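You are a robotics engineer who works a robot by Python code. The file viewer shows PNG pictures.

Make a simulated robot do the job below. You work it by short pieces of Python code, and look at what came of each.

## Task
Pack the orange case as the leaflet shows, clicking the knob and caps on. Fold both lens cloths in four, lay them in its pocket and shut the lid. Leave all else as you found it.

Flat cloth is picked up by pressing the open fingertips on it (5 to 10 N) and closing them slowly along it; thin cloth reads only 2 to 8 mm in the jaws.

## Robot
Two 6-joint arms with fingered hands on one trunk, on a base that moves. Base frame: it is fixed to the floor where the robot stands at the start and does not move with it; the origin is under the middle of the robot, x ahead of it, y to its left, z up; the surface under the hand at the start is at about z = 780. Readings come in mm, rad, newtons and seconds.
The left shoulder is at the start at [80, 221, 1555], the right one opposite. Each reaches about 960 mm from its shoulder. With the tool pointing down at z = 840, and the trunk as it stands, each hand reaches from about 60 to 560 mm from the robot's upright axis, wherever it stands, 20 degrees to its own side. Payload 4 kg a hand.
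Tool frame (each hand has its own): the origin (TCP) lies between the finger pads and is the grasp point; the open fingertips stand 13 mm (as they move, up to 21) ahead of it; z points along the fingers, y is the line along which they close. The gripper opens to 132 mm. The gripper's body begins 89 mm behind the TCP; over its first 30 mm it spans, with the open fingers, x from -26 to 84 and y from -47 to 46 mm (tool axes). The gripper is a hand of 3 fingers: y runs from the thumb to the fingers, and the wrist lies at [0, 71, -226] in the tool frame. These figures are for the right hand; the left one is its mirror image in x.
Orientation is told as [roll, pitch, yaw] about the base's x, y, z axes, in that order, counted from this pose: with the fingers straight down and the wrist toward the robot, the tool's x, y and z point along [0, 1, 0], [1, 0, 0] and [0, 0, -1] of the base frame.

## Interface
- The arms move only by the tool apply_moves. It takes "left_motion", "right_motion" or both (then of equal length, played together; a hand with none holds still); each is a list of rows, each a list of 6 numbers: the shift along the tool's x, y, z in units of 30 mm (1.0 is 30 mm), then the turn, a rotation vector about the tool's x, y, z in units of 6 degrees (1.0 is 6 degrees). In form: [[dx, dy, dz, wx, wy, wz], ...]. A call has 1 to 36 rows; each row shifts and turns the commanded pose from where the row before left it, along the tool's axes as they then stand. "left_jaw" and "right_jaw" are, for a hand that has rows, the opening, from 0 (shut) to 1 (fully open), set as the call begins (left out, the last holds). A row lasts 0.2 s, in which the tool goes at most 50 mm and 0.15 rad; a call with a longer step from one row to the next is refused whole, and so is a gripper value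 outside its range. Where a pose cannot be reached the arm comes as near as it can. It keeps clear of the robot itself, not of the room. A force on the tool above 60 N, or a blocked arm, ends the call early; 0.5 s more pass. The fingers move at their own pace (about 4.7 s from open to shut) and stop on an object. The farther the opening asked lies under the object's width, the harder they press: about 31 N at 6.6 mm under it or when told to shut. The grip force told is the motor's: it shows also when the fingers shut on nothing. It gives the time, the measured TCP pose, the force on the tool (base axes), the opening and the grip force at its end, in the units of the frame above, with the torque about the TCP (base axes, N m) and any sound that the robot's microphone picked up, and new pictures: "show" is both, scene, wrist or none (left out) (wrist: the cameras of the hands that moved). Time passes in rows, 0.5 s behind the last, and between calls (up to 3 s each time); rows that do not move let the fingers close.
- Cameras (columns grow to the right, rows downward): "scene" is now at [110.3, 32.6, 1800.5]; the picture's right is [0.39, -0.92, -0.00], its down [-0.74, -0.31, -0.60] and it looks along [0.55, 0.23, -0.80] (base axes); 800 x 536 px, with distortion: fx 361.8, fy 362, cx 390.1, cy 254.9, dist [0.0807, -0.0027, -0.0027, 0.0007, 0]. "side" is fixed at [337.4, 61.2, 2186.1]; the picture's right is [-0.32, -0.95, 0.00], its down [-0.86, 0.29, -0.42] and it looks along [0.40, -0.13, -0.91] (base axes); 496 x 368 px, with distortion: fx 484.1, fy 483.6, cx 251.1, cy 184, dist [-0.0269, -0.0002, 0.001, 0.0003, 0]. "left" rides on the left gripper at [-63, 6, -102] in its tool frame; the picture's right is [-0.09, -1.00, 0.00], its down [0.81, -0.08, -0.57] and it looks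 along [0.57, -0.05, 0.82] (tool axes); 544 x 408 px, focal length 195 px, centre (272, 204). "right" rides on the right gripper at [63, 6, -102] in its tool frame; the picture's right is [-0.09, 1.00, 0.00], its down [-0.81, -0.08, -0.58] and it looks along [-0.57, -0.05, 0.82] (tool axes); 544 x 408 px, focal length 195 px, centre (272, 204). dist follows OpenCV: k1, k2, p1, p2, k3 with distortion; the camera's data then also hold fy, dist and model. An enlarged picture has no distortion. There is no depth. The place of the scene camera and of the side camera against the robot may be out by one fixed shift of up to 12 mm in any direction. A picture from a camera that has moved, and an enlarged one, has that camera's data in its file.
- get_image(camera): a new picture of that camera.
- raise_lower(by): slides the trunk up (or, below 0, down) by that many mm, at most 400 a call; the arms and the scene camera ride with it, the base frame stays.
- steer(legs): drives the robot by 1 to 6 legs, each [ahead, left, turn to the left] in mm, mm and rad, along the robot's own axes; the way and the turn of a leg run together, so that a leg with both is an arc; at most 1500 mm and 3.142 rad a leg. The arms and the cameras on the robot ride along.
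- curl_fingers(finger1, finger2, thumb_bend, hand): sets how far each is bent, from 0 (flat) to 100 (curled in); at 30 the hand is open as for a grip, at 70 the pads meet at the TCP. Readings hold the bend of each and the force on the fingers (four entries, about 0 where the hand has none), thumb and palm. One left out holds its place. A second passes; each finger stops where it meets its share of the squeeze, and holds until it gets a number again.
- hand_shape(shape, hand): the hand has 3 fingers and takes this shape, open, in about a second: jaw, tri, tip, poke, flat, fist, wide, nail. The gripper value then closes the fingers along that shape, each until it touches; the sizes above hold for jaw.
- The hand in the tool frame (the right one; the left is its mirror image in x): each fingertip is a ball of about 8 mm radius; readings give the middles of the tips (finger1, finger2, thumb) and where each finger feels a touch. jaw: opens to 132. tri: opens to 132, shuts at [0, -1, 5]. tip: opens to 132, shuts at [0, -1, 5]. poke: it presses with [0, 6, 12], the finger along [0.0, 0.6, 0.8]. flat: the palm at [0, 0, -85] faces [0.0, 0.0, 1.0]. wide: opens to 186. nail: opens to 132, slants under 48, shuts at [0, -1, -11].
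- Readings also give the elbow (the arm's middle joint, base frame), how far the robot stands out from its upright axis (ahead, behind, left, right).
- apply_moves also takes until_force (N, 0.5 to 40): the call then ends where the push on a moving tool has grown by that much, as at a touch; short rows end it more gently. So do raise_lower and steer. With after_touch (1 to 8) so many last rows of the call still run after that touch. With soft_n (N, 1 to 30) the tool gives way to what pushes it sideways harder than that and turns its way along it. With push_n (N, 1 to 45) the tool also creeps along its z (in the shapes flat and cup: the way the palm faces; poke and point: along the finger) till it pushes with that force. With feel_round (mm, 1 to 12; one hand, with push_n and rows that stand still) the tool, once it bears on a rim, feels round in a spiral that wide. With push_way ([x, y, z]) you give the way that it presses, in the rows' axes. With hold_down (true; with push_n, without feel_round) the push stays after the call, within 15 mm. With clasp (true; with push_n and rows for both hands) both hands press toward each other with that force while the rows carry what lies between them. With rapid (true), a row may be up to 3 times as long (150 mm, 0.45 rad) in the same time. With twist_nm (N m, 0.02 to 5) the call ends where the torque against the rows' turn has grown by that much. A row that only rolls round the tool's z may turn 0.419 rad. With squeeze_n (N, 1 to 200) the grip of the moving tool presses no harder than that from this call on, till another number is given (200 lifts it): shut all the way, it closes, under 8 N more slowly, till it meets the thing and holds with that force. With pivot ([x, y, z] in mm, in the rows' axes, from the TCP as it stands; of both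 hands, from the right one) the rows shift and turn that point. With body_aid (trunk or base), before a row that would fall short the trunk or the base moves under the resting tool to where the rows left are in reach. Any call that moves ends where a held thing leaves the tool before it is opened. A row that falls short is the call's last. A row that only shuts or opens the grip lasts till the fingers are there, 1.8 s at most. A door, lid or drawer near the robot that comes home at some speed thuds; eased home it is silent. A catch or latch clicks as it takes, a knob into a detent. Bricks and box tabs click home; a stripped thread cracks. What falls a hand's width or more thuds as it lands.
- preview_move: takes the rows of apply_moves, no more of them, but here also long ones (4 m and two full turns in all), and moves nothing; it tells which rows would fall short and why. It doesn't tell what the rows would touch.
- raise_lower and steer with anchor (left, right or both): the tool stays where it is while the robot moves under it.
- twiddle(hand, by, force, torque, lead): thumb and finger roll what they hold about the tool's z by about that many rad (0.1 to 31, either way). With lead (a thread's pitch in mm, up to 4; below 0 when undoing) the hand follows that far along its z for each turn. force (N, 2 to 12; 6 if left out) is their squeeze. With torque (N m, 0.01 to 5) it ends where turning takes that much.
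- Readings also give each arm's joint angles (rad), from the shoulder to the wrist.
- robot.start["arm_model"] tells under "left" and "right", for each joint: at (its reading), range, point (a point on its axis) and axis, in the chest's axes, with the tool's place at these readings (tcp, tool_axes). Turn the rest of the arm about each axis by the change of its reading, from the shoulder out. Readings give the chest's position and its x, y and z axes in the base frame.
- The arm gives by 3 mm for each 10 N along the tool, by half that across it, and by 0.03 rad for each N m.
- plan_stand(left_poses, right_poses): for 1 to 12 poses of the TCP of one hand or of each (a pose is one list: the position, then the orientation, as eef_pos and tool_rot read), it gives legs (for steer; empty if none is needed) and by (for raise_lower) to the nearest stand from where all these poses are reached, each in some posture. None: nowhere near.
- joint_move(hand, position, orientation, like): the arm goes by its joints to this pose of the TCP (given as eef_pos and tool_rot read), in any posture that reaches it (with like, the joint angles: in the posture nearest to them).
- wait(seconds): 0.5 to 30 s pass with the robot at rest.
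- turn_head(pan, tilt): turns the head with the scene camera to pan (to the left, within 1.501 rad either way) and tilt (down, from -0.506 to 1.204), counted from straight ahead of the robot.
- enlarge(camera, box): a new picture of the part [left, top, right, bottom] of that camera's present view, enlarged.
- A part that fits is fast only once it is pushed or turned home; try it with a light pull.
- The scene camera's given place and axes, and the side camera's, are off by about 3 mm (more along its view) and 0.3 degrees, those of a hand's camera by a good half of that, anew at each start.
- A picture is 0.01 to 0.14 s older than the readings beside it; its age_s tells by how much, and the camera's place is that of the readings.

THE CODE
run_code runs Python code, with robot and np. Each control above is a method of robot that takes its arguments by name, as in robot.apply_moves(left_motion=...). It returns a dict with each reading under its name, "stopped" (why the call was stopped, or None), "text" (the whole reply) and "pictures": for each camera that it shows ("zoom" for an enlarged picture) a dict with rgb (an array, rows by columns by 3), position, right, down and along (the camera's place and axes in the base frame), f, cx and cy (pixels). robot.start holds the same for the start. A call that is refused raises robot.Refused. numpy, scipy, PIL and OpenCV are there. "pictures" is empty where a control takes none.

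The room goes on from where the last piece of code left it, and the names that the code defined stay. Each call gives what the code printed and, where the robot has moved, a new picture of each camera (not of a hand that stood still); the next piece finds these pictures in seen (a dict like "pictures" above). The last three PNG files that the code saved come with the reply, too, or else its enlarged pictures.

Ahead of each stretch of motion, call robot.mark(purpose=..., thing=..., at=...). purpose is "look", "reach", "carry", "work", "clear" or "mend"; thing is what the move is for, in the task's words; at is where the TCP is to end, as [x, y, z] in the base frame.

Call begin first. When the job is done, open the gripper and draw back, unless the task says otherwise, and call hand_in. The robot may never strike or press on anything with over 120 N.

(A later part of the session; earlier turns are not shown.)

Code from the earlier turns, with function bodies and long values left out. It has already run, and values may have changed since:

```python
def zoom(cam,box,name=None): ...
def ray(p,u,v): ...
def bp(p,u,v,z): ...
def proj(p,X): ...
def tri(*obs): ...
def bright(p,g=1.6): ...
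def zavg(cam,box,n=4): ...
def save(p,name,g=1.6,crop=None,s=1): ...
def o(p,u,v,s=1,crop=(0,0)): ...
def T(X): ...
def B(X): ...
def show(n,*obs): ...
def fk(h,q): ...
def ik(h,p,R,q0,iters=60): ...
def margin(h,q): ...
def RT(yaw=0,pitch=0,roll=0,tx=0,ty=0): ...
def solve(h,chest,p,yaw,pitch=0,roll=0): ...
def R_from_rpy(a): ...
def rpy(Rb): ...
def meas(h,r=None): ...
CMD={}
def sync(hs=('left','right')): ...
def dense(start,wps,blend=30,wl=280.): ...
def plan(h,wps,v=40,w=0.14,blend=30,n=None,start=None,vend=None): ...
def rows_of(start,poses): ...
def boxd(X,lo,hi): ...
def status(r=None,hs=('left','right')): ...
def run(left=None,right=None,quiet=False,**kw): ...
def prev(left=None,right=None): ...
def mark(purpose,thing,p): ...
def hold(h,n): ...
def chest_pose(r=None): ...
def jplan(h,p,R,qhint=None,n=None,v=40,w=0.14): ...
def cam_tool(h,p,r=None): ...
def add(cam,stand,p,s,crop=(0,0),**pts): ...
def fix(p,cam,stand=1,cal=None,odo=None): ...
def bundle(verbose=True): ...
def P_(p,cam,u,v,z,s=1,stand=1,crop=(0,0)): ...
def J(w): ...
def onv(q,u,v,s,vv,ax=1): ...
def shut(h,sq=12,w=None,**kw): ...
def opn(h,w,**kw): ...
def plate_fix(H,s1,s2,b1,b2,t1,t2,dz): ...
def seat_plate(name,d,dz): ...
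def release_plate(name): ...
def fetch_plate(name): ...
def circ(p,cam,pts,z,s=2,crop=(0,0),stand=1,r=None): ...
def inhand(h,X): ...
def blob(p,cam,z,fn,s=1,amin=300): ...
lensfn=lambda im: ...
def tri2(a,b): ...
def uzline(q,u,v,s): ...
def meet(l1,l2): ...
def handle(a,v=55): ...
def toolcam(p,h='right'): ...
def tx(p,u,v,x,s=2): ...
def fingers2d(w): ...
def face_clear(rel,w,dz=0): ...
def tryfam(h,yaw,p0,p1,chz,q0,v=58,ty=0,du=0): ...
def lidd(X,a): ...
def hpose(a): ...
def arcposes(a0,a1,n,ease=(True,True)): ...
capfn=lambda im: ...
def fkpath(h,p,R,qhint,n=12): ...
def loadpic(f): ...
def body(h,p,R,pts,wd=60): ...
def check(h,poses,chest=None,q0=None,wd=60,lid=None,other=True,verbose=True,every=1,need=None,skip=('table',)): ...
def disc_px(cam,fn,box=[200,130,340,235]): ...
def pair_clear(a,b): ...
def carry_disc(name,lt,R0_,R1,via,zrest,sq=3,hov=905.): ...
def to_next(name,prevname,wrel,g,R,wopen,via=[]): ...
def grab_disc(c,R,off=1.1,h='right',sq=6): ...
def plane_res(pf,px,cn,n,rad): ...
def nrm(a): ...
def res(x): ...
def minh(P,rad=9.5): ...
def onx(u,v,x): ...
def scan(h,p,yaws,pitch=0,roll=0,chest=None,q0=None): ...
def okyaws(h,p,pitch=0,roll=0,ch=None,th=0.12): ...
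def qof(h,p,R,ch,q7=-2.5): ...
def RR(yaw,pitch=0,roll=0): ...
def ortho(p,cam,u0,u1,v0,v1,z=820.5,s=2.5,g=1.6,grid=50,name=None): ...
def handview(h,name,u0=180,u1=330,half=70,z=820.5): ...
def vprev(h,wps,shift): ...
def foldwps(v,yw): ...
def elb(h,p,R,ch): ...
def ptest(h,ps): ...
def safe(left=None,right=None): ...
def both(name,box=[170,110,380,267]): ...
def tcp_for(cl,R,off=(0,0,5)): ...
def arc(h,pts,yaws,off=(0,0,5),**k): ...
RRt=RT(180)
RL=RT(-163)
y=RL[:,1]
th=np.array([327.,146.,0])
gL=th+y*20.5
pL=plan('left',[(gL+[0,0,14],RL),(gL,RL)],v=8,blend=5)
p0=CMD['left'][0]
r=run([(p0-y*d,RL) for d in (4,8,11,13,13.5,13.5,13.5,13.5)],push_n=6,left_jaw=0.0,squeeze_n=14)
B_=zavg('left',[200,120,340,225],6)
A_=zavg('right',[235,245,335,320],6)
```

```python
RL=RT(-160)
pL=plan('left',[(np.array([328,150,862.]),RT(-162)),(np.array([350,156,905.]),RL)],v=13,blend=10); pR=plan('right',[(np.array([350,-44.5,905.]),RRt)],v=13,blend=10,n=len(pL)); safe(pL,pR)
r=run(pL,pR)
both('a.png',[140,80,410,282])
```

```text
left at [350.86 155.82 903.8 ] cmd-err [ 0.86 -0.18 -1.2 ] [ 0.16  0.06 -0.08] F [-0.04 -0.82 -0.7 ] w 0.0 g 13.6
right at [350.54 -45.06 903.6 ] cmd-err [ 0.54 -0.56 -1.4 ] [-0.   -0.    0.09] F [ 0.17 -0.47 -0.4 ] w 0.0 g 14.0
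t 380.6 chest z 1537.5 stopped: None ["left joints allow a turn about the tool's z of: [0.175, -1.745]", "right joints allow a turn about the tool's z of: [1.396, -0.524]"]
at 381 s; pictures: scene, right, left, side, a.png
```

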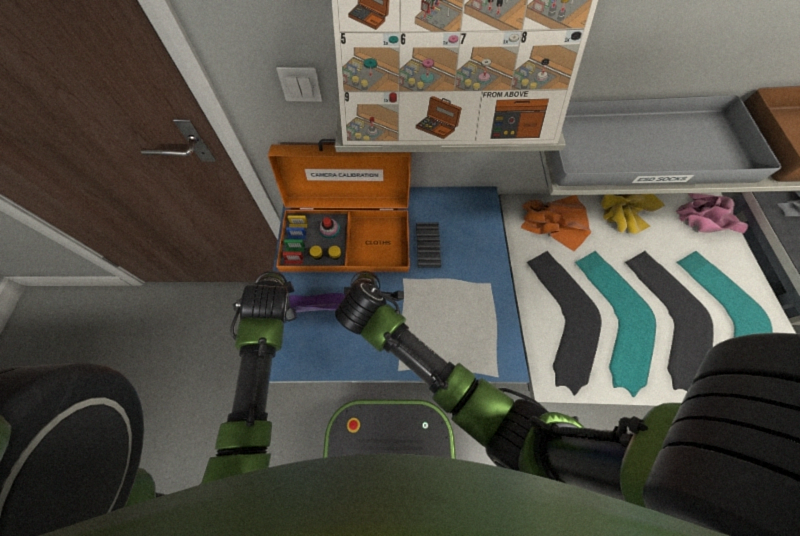

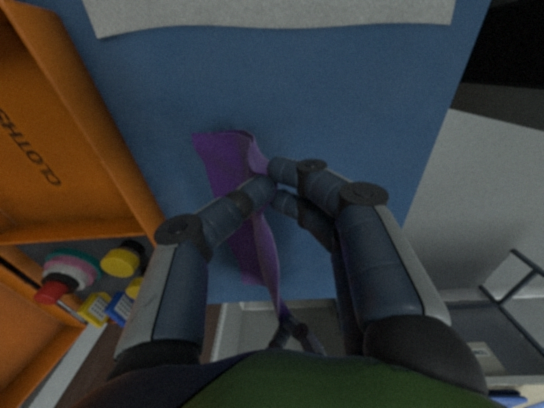

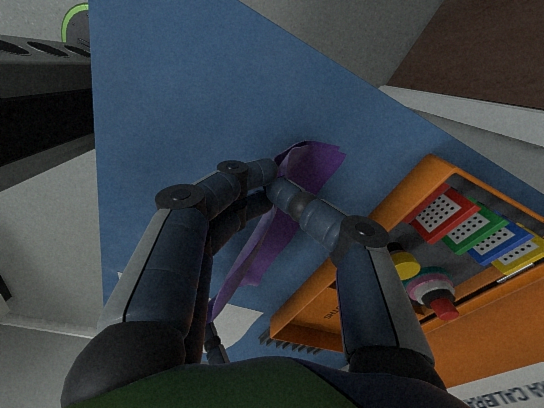

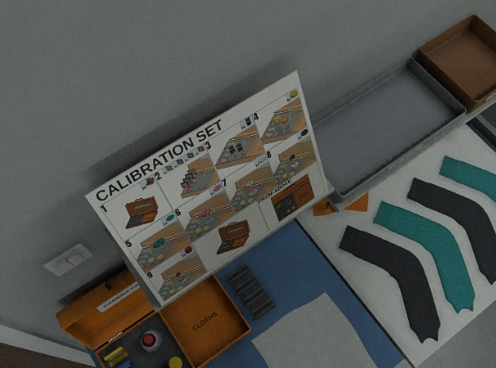

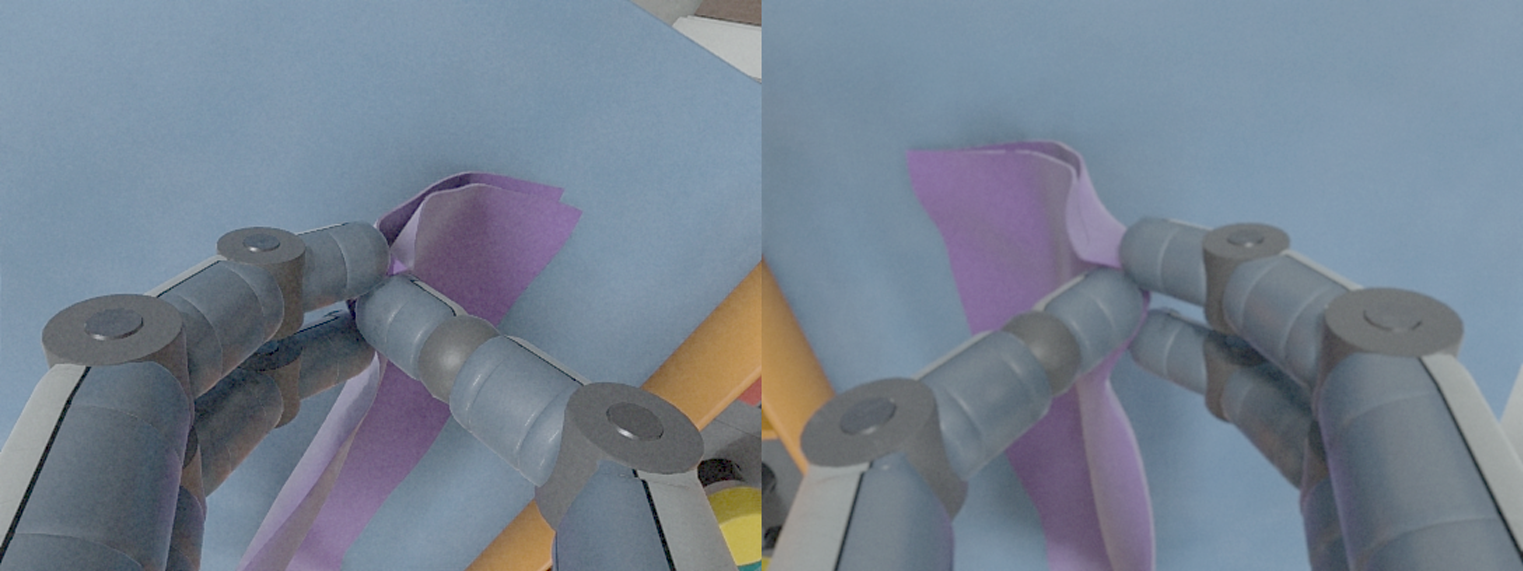

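```python
mark('work','purple lens cloth',[278,-45,842])
pL=plan('left',[(np.array([315,158,878.]),RL),(np.array([292,159,852.]),RL),(np.array([276,159,841.]),RL)],v=11,blend=12)
pR=plan('right',[(np.array([315,-44.5,878.]),RRt),(np.array([292,-44.5,852.]),RRt),(np.array([276,-44.5,841.]),RRt)],v=11,blend=12,n=len(pL)); safe(pL,pR)
r=run(pL,pR)
both('a.png',[110,80,400,297])
S1=zavg('scene',[245,255,425,390],4); ortho(S1,'scene',190,500,-110,230,s=2.5,name='c.png')
```

```text
left at [276.18 159.08 840.6 ] cmd-err [ 0.18  0.08 -0.4 ] [ 0.15 -0.07 -0.08] F [ 0.24 -0.59 -0.2 ] w 0.0 g 13.8
right at [276.47 -44.61 839.7 ] cmd-err [ 0.47 -0.11 -1.3 ] [ 0.   -0.11  0.21] F [0.84 0.37 1.4 ] w 0.0 g 14.2
t 383.2 chest z 1537.5 stopped: None ["left joints allow a turn about the tool's z of: [0.0, -2.269]", "right joints allow a turn about the tool's z of: [1.745, -0.698]"]
at 383 s; pictures: scene, right, left, side, a.png, c.png
```

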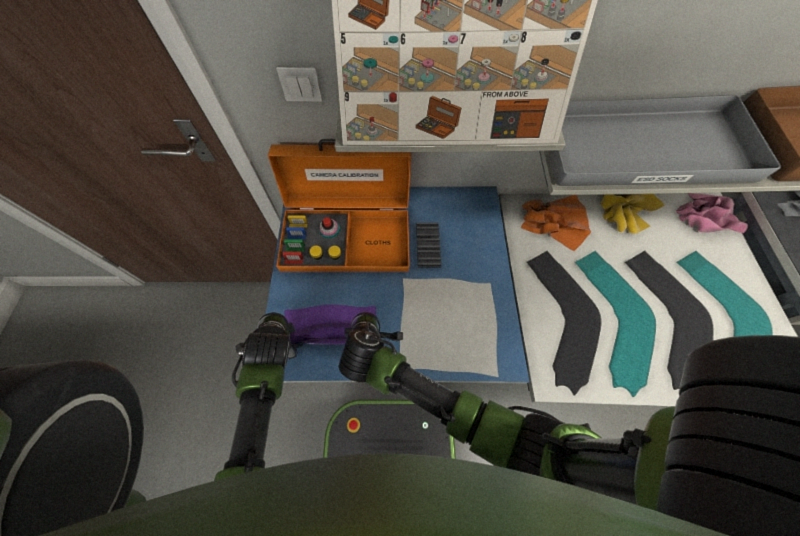

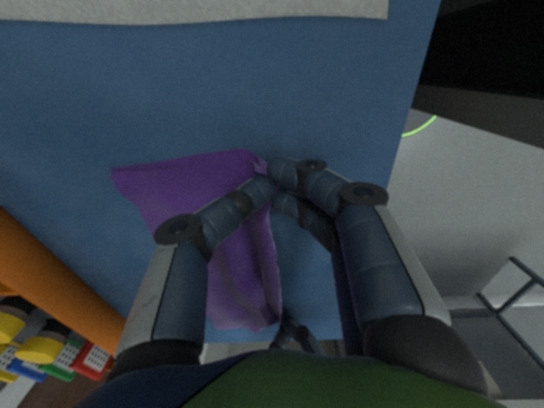

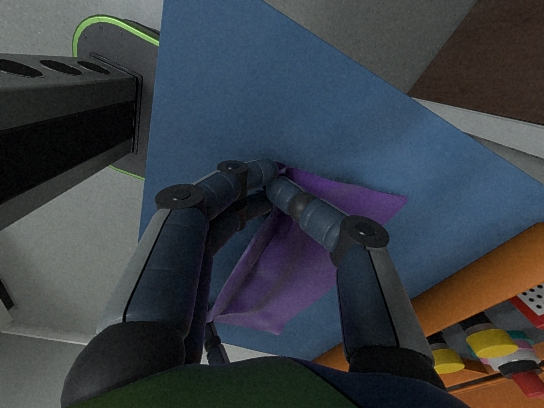

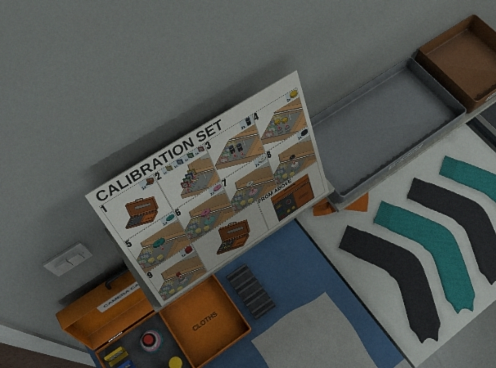

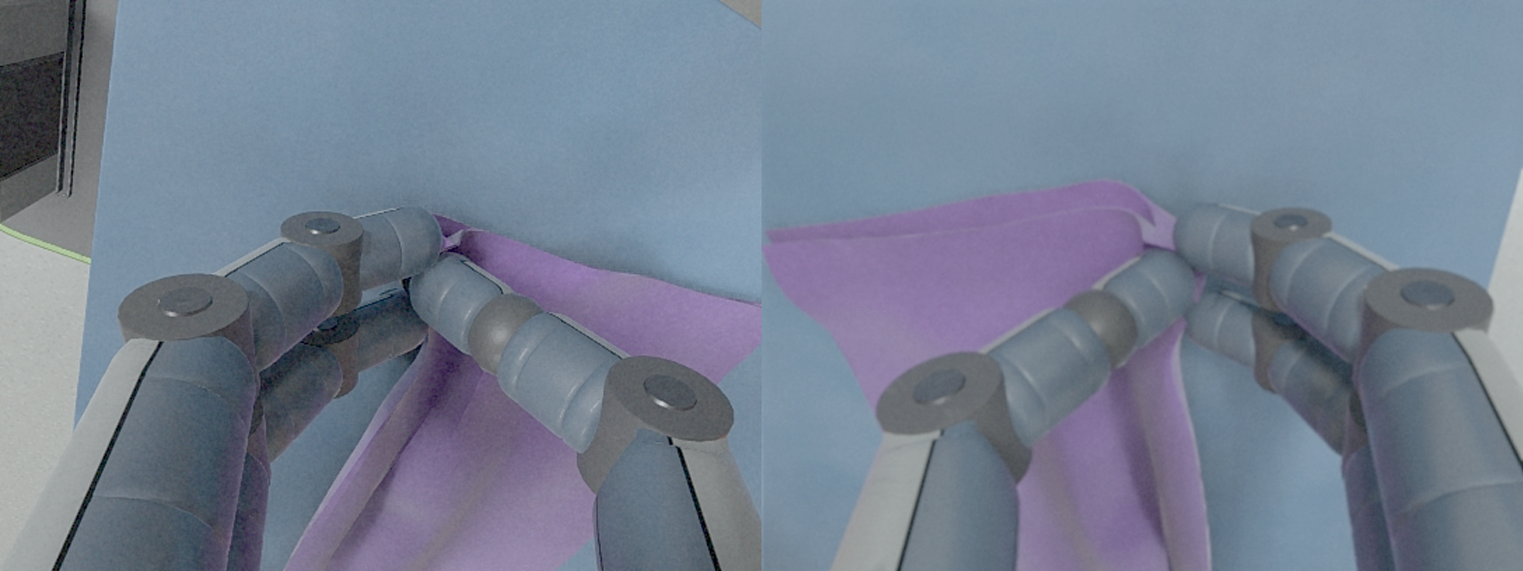

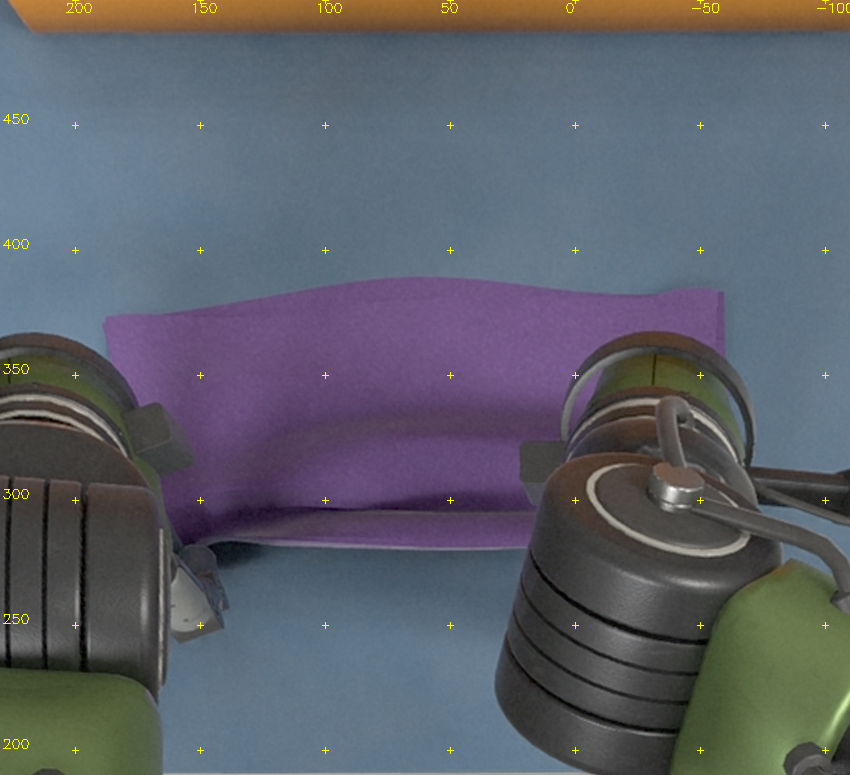

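```python
mark('clear','purple lens cloth',[300,-200,900])
pl,Rl=CMD['left']; pr,Rr=CMD['right']
r=run([(pl+[-d*0.95,-d*0.3,d*0.4],Rl) for d in (3,6,9,11)],[(pr+[-d,0,d*0.4],Rr) for d in (3,6,9,11)],left_jaw=J(22),right_jaw=J(22),quiet=True)
pl,Rl=CMD['left']; pr,Rr=CMD['right']
RL9=RT(-90)
pL=plan('left',[(pl+[0,0,40],Rl),(np.array([325,55,885.]),RL9)],blend=20)
pR=plan('right',[(pr+[0,0,45],Rr),(np.array([335,-290,905.]),RT(163))],blend=20,n=len(pL))
check('left',pL,wd=44,other=False,need=5); check('right',pR,wd=44,other=False,need=5); assert pair_clear(pL,pR)>10; safe(pL,pR)
mark('reach','purple lens cloth',[325,55,836]); run(pL[:2],pR[:2],quiet=True); r=run(pL[2:],pR[2:],left_jaw=J(50),right_jaw=J(44))
S1=zavg('scene',[245,255,425,390],4); ortho(S1,'scene',190,500,-110,230,s=2.5,name='c.png')
Z=zavg('left',[60,30,484,348],4); ortho(Z,'left',230,430,-100,210,s=3.4,g=2.4,name='a.png')
```

```text
left 12 rows; ikerr 0.0 margin 0.18 dq 0.27 {'table': (28, 'tip')} q [-0.46 -0.17  0.    1.7  -0.64 -1.82 -1.19]
right 12 rows; ikerr 0.0 margin 0.51 dq 0.11 {'table': (24, 'tip')} q [-0.22 -0.4   0.    1.94 -0.4  -0.95 -2.49]
arms clear by 60
left at [325.46  54.01 883.9 ] cmd-err [ 0.46 -0.99 -1.1 ] [ 0.17 -0.23  0.1 ] F [ 0.4  -0.75 -0.1 ] w 50.0 g 0.0
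right at [ 336.06 -291.18  902.8 ] cmd-err [ 1.06 -1.18 -2.2 ] [ 0.38 -0.12 -0.11] F [-0.07  0.12  0.6 ] w 44.4 g 0.0
t 388.0 chest z 1537.5 stopped: None ["left joints allow a turn about the tool's z of: [1.745, -0.349]", "right joints allow a turn about the tool's z of: [1.571, -0.175]"]
at 388 s; pictures: scene, right, left, side, c.png, a.png
```

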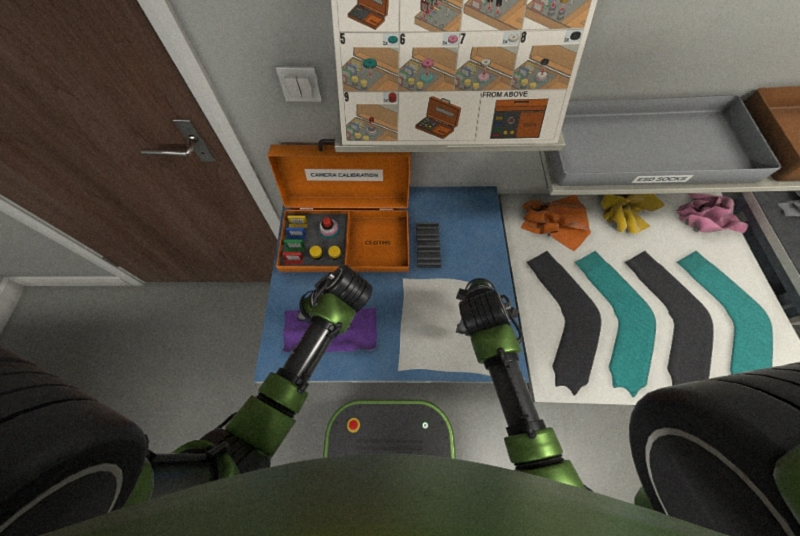

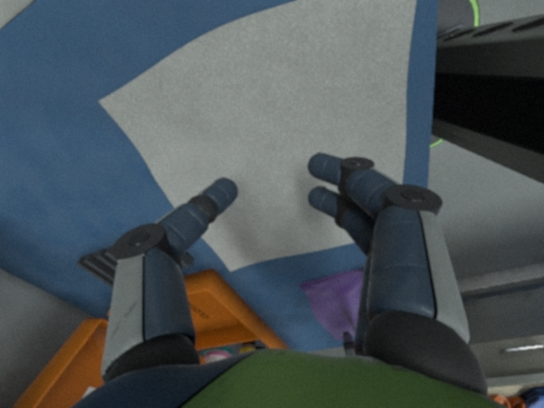

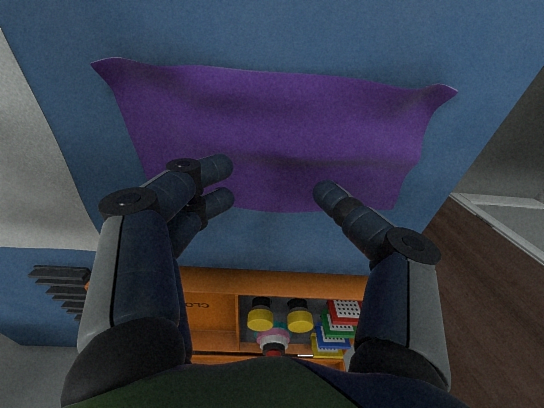

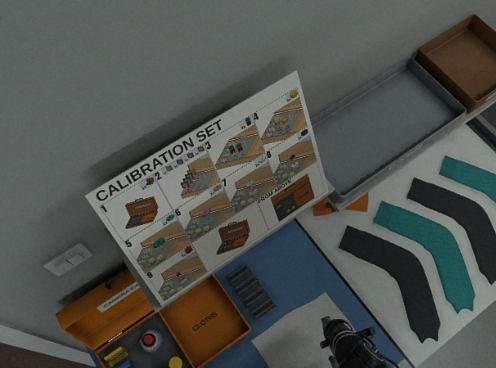

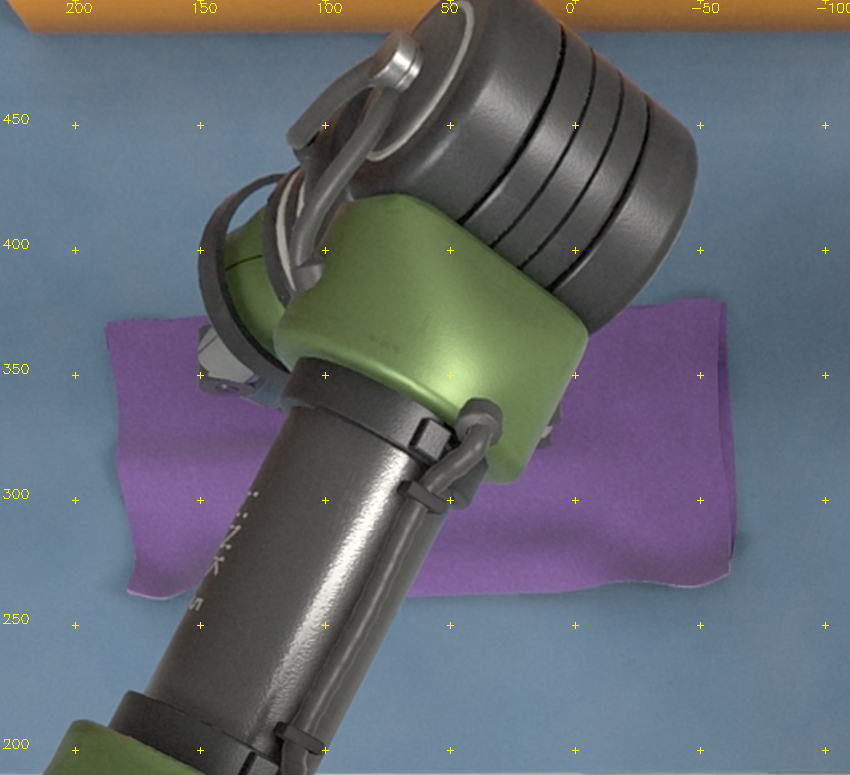

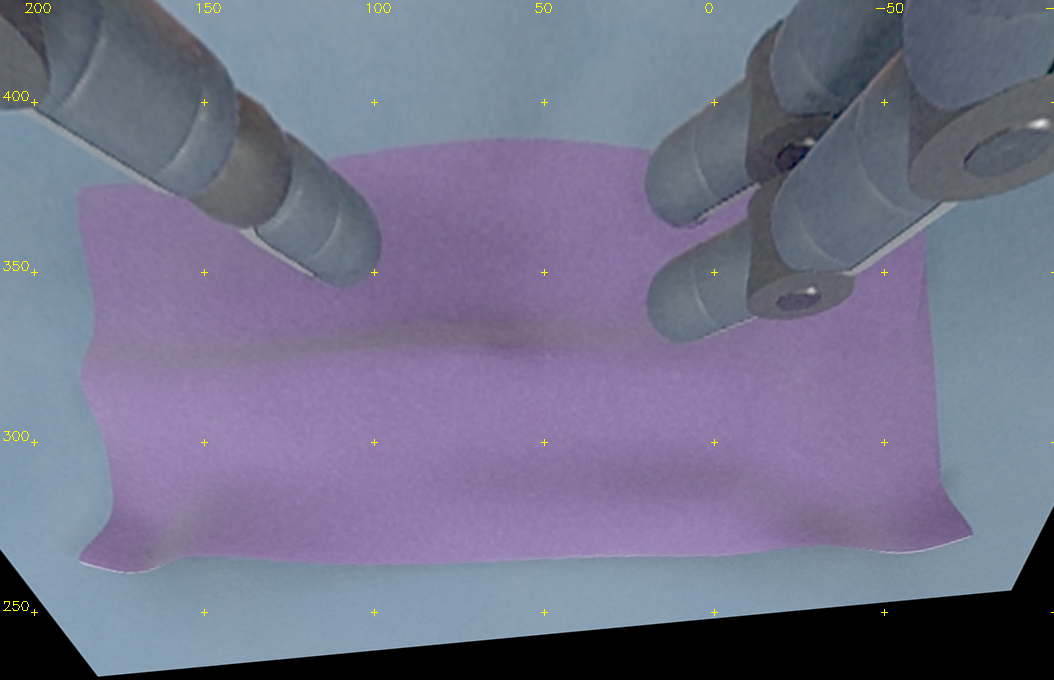

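```python
g=np.array([327.,60.5,841])
pL=plan('left',[(g+[0,0,12],RL9),(g,RL9)],v=12,blend=5); check('left',pL,wd=52); safe(pL)
run(pL,quiet=True); mark('work','purple lens cloth',[327,60,836])
r=run(hold('left',3),push_n=9)
r=run(hold('left',13),push_n=9,left_jaw=0.0,squeeze_n=16); print(r['left_fingertips'])
Z=zavg('left',[60,40,484,358],4); ortho(Z,'left',240,420,-100,210,s=3.4,g=2.4,name='a.png')
B_=zavg('left',[170,90,380,247],6); save(B_,'b.png',2.8,s=2)
S1=zavg('scene',[245,255,425,390],4); ortho(S1,'scene',230,420,-110,230,s=2.5,name='c.png')
```

```text
left 6 rows; ikerr 0.0 margin 0.2 dq 0.03 {'table': (5, 'tip')} q [-0.44 -0.15  0.    1.55 -0.63 -1.71 -1.13]
left at [326.85  58.92 835.  ] cmd-err [-0.15 -1.58 -6.  ] [-0.   -0.11 -0.01] F [-1.06  0.64 10.6 ] w 51.2 g 0.1
t 390.8 chest z 1537.6 stopped: None ["left joints allow a turn about the tool's z of: [1.745, -0.873]"]
left at [327.7   58.97 835.  ] cmd-err [0.85 0.05 0.  ] [ 0.4  -0.17  0.11] F [ 0.13 -1.29  7.9 ] w 0.8 g 15.5
t 396.6 chest z 1537.5 stopped: None ["left joints allow a turn about the tool's z of: [1.745, -0.873]"]
[[-12.1, 6.2, 5.4], [11.9, 4.5, 5.1], [0.4, -10.8, 3.2]]
at 397 s; pictures: scene, left, side, a.png, b.png, c.png
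```

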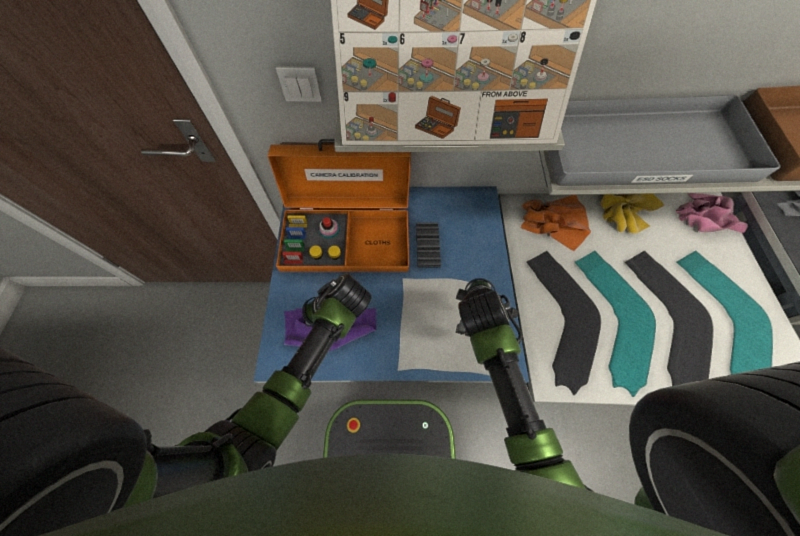

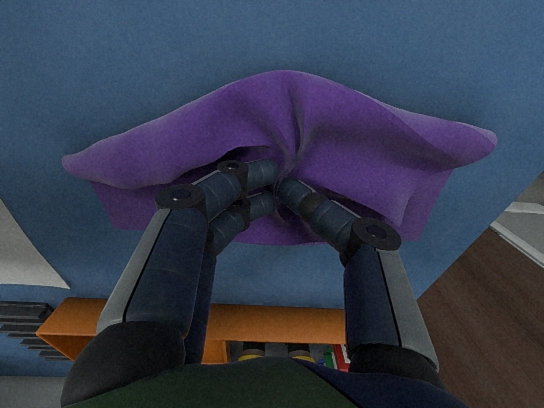

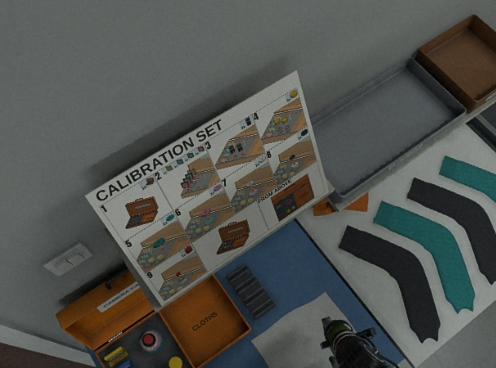

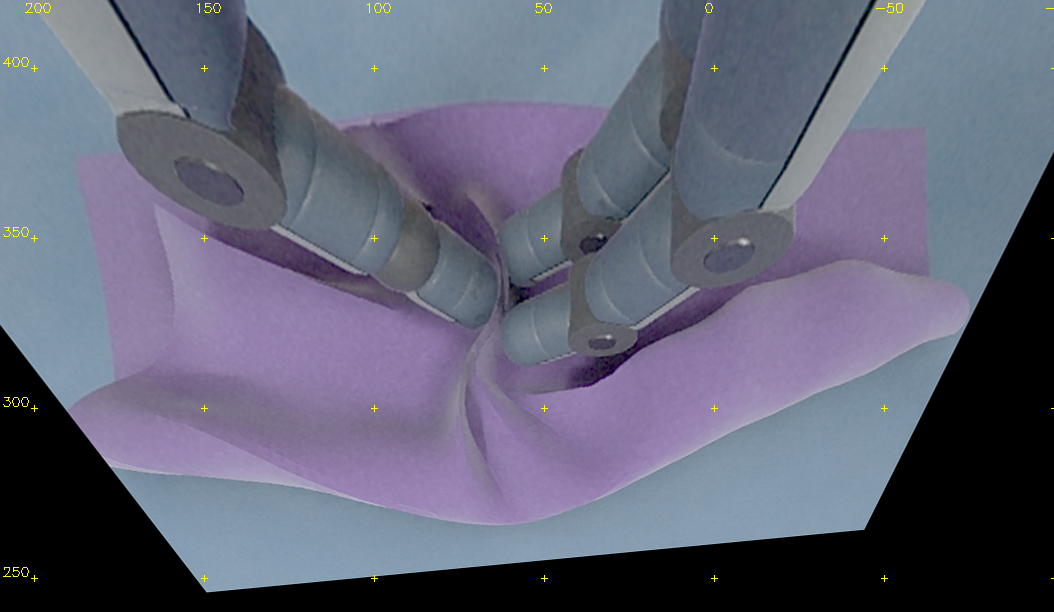

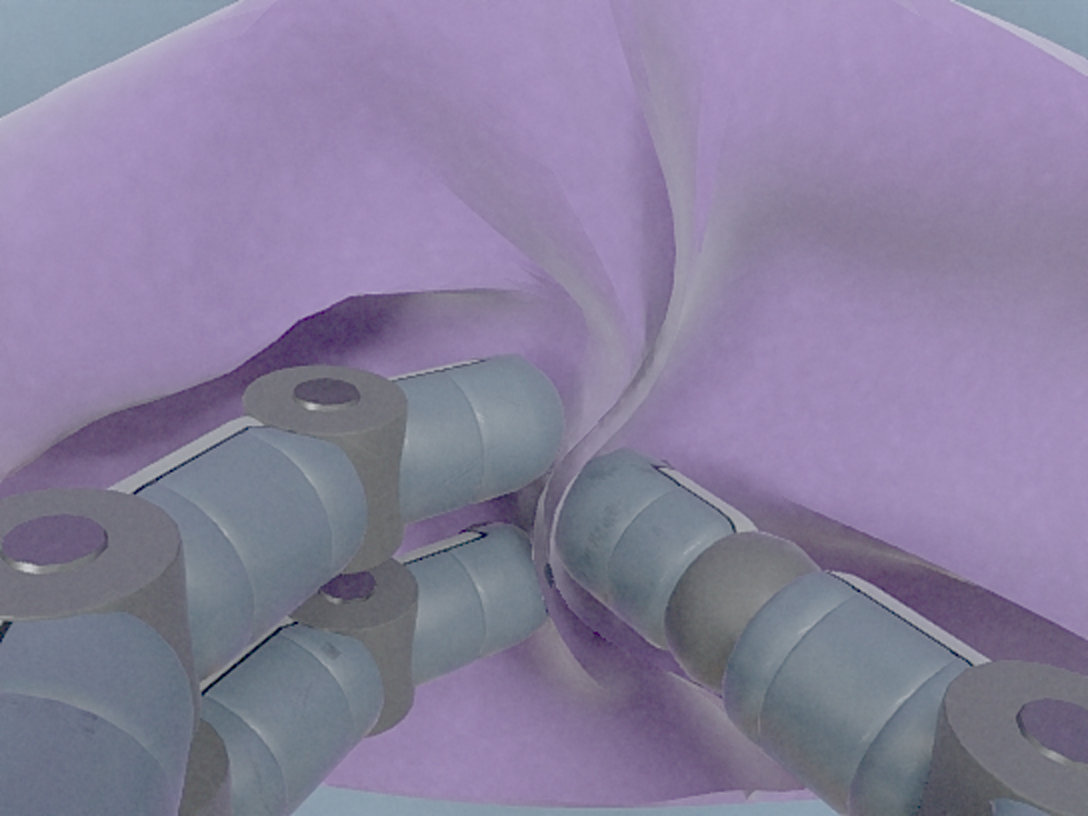

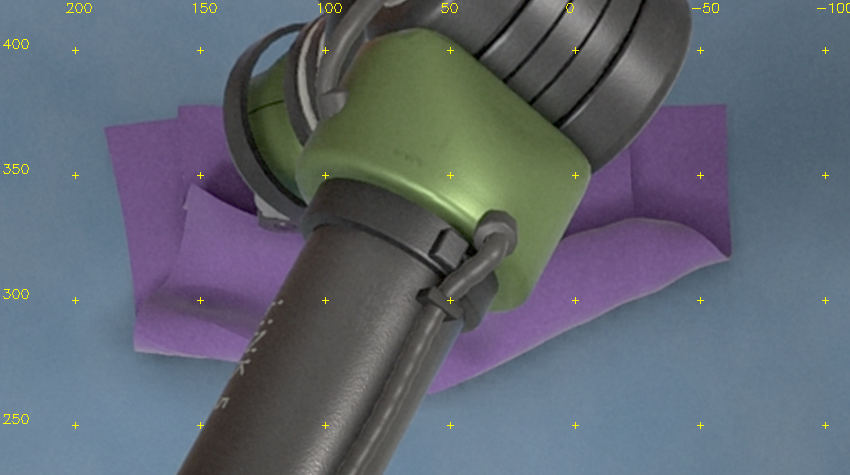

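```python
mark('mend','purple lens cloth',[327,60,836])
r=run(hold('left',12),push_n=7,left_jaw=J(56)); print(r['left_fingertips'])
Z=zavg('left',[60,40,484,358],4); ortho(Z,'left',240,420,-100,210,s=3.4,g=2.4,name='a.png')
S1=zavg('scene',[245,255,425,390],4); ortho(S1,'scene',230,420,-110,230,s=2.5,name='c.png')
```

```text
left at [327.76  58.12 834.5 ] cmd-err [ 0.05 -0.85 -0.5 ] [-0.4   0.06  0.  ] F [ 0.04 -1.58  7.3 ] w 33.6 g 1.0
t 399.7 chest z 1537.5 stopped: None ["left joints allow a turn about the tool's z of: [1.745, -0.873]"]
[[-12.3, 22.5, 3.4], [11.5, 23.6, 3.6], [0.1, -24.5, 3.6]]
at 400 s; pictures: scene, left, side, a.png, c.png
```

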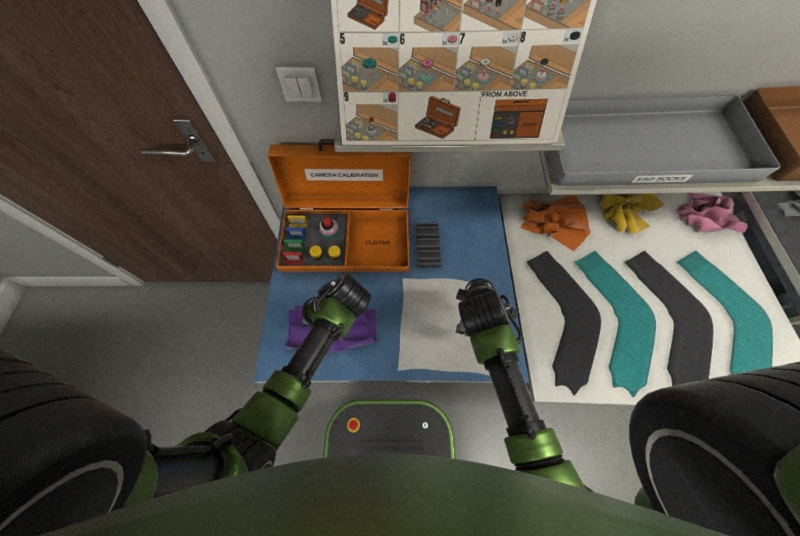

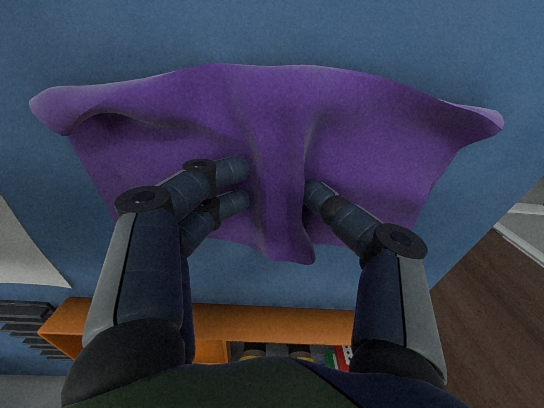

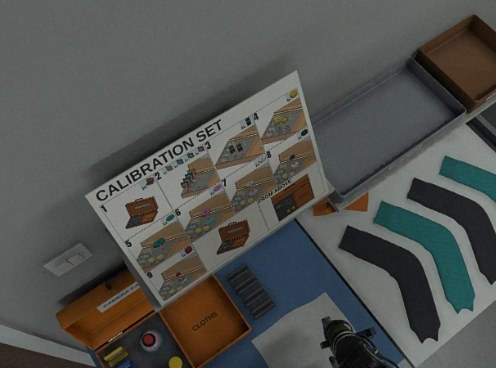

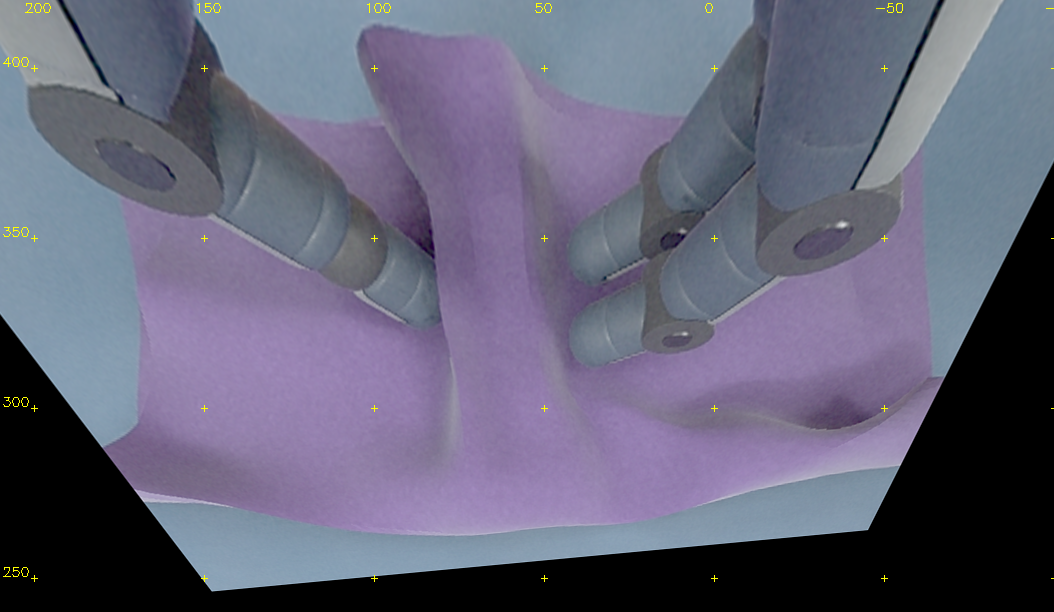

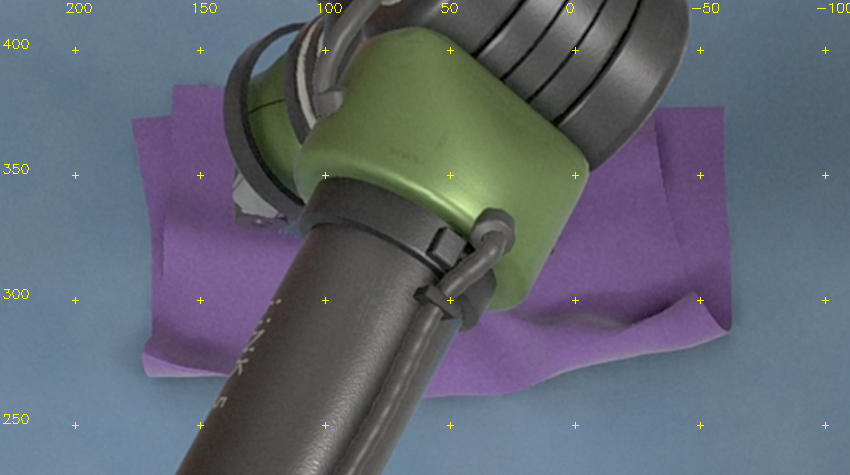

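```python
ch=chest_pose()
def sc(h,p,R,q7):
    q,m=qof(h,p,R,ch,q7); return round(float(m),2),q.round(2).tolist()
print('L near -90'); 
for p,R in (((278,60,835),RT(-90)),((272,60,845),RT(-90,20,-20)),((272,60,975),RT(-90,20,-20)),((530,0,985),RT(-90,20,-20)),((530,-110,845),RT(-90,20,-20)),((530,-110,845),RT(-90,20,-30)),((530,-15,845),RT(-90,20,-10))): print(p,sc('left',p,R,-1.2), (p+R@np.array([0,71,-226])).round())
print('R far -90')
for p,R in (((378,60,835),RT(-90)),((378,60,975),RT(-90)),((630,0,985),RT(-90)),((630,-110,845),RT(-90)),((630,-15,845),RT(-90)),((630,-110,985),RT(-90))): print(p,sc('right',p,R,2.0),(p+R@np.array([0,71,-226])).round())
print('R rewind at z 1000'); 
for pt in (0,20,35):
    print(pt,[ (yw,sc('right',(420,-250,960),RT(yw,pt),(-yw/70))[0]) for yw in (120,90,60,30,0,-30,-60,-90)])
```

```text
L near -90
(278, 60, 835) (0.28, [-0.51, -0.26, 0.0, 1.62, -0.6, -1.73, -1.05]) [ 278.  -11. 1061.]
(272, 60, 845) (0.61, [-0.33, -0.54, 0.0, 1.83, -0.49, -1.13, -1.01]) [ 191.   71. 1067.]
(272, 60, 975) (0.31, [-0.32, -0.62, 0.0, 2.26, -0.44, -1.44, -1.17]) [ 191.   71. 1197.]
(530, 0, 985) (0.46, [-0.27, 0.11, 0.0, 1.68, -0.43, -1.55, -1.29]) [ 449.   11. 1207.]
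(530, -110, 845) (0.78, [-0.5, 0.28, 0.0, 1.04, -0.5, -1.23, -0.86]) [ 449.  -99. 1067.]
(530, -110, 845) (0.91, [-0.42, 0.23, 0.0, 1.09, -0.34, -1.09, -1.01]) [ 451.  -58. 1062.]
(530, -15, 845) (0.71, [-0.39, 0.21, 0.0, 1.13, -0.64, -1.3, -0.93]) [ 450.  -46. 1066.]
R far -90
(378, 60, 835) (0.99, [-0.75, 0.27, 0.0, 1.03, 0.65, -0.9, 2.01]) [ 378.  -11. 1061.]
(378, 60, 975) (0.72, [-0.74, 0.2, 0.0, 1.54, 0.52, -1.27, 2.28]) [ 378.  -11. 1201.]
(630, 0, 985) (0.37, [-0.4, 0.9, 0.0, 0.4, 0.72, -1.11, 1.71]) [ 630.  -71. 1211.]
(630, -110, 845) (-9.0, [-0.23, 0.86, 0.0, 0.1, 0.8, -0.95, 1.35]) [ 630. -181. 1071.]
(630, -15, 845) (-9.0, [-0.38, 0.88, 0.0, 0.1, 0.76, -0.85, 1.52]) [ 630.  -86. 1071.]
(630, -110, 985) (0.64, [-0.23, 0.68, 0.0, 0.83, 0.69, -1.37, 1.71]) [ 630. -181. 1211.]
R rewind at z 1000
0 [(120, 0.4), (90, 0.08), (60, -0.19), (30, -0.36), (0, -0.39), (-30, -0.25), (-60, -0.01), (-90, 0.3)]
20 [(120, 0.63), (90, 0.3), (60, 0.04), (30, -0.11), (0, -0.12), (-30, 0.02), (-60, 0.27), (-90, 0.6)]
35 [(120, 0.69), (90, 0.46), (60, 0.26), (30, 0.16), (0, 0.17), (-30, 0.31), (-60, 0.55), (-90, 0.61)]
at 400 s; pictures: none, as the robot has not moved
```

```python
p0=CMD['left'][0]; mark('work','purple lens cloth',[303,58,836])
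r=run([(p0+[-d,0,0],RL9) for d in (0,0,0,0,2,5,9,13,17,21,24,25)],push_n=4,left_jaw=J(50)); print(r['left_fingertips'])
Z=zavg('left',[60,40,484,358],4); ortho(Z,'left',220,420,-100,210,s=3.4,g=2.4,name='a.png')
S1=zavg('scene',[245,255,425,390],4); ortho(S1,'scene',230,420,-110,230,s=2.5,name='c.png')
```

```text
left at [320.69  59.64 835.5 ] cmd-err [17.94  1.52  1.  ] [ 0.   -0.11  0.22] F [-0.18  0.79  4.3 ] w 48.0 g 0.0
t 401.8 chest z 1537.5 stopped: stopped in row 8 (left hand): the held thing left the tool; the commanded pose is now the measured one ["left joints allow a turn about the tool's z of: [1.745, -0.698]", 'stopped in row 8 (left hand): the held thing left the tool; the commanded pose is now the measured one']
[[-12.5, 32.7, 5.3], [11.4, 31.8, 4.8], [-0.2, -33.2, 4.1]]
at 402 s; pictures: scene, left, side, a.png, c.png
```

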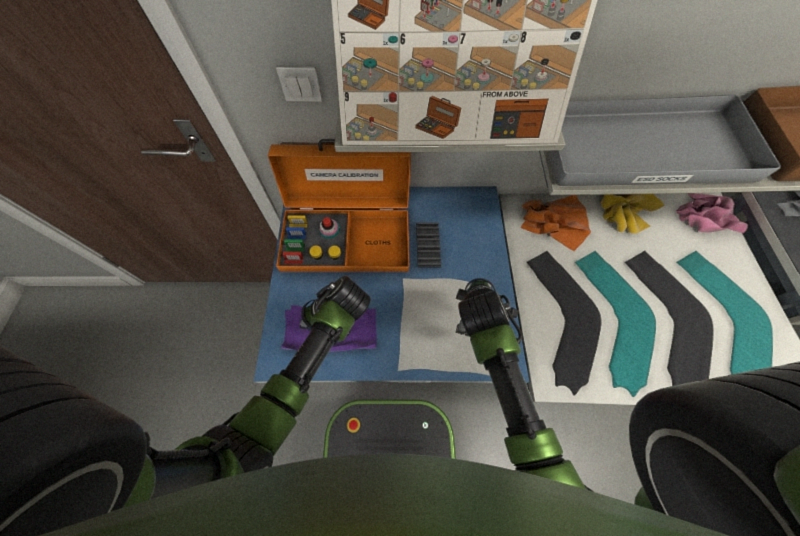

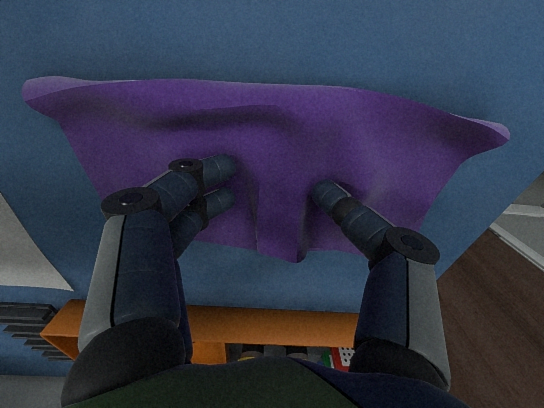

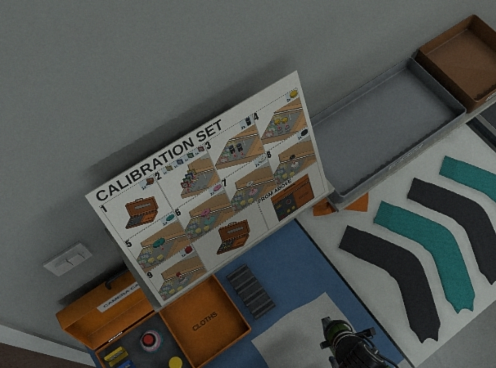

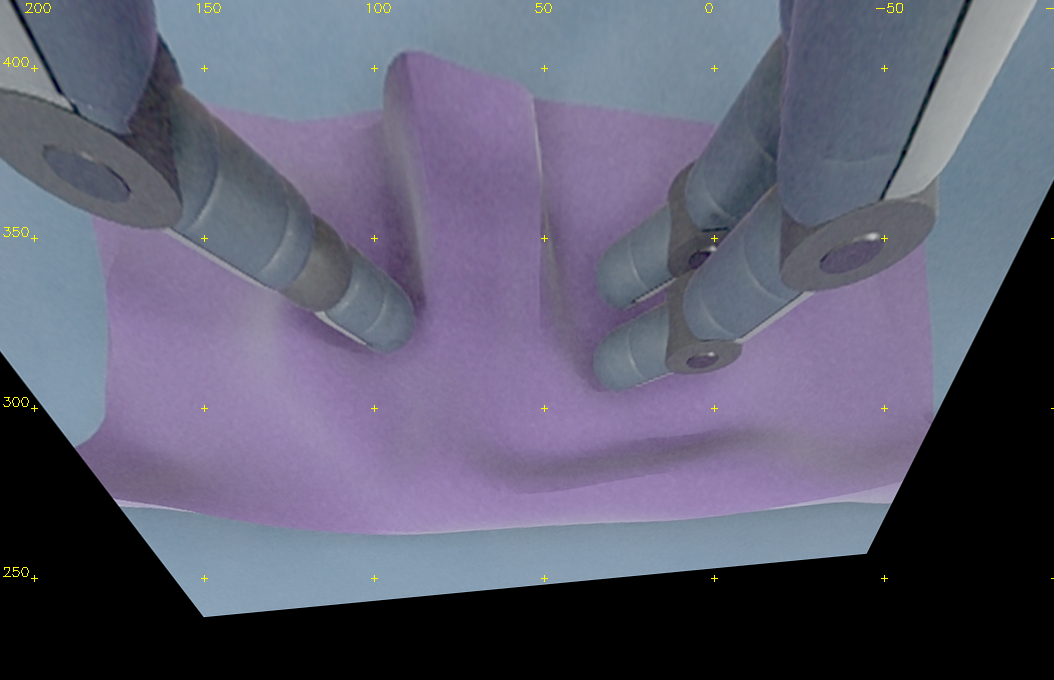

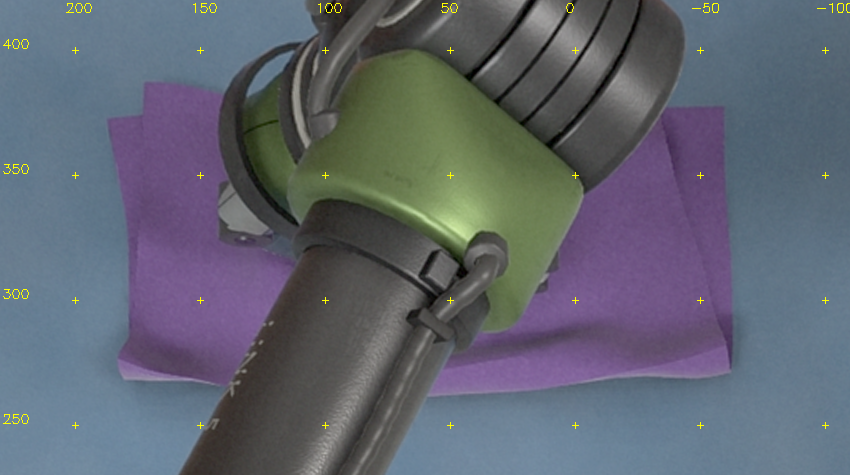

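```python
p0=CMD['left'][0]
r=run([(p0+[-d,0,0],RL9) for d in (2,5,9,13,17,21,23,24)],push_n=4); print(r['left_fingertips'])
Z=zavg('left',[60,40,484,358],4); ortho(Z,'left',220,420,-100,210,s=3.4,g=2.4,name='a.png')
S1=zavg('scene',[245,255,425,390],4); ortho(S1,'scene',230,420,-110,230,s=2.5,name='c.png')
B_=zavg('left',[200,205,345,290],8); save(B_,'b.png',2.8,s=2)
```

```text
left at [299.15  58.56 835.5 ] cmd-err [ 2.45 -1.08  0.  ] [-0.17 -0.29  0.28] F [ 2.77 -0.53  4.3 ] w 50.4 g 0.1
t 404.0 chest z 1537.6 stopped: None ["left joints allow a turn about the tool's z of: [1.745, -0.698]"]
[[-11.8, 32.8, 5.4], [12.0, 32.3, 5.3], [0.2, -34.2, 3.8]]
at 404 s; pictures: scene, left, side, a.png, c.png, b.png
```

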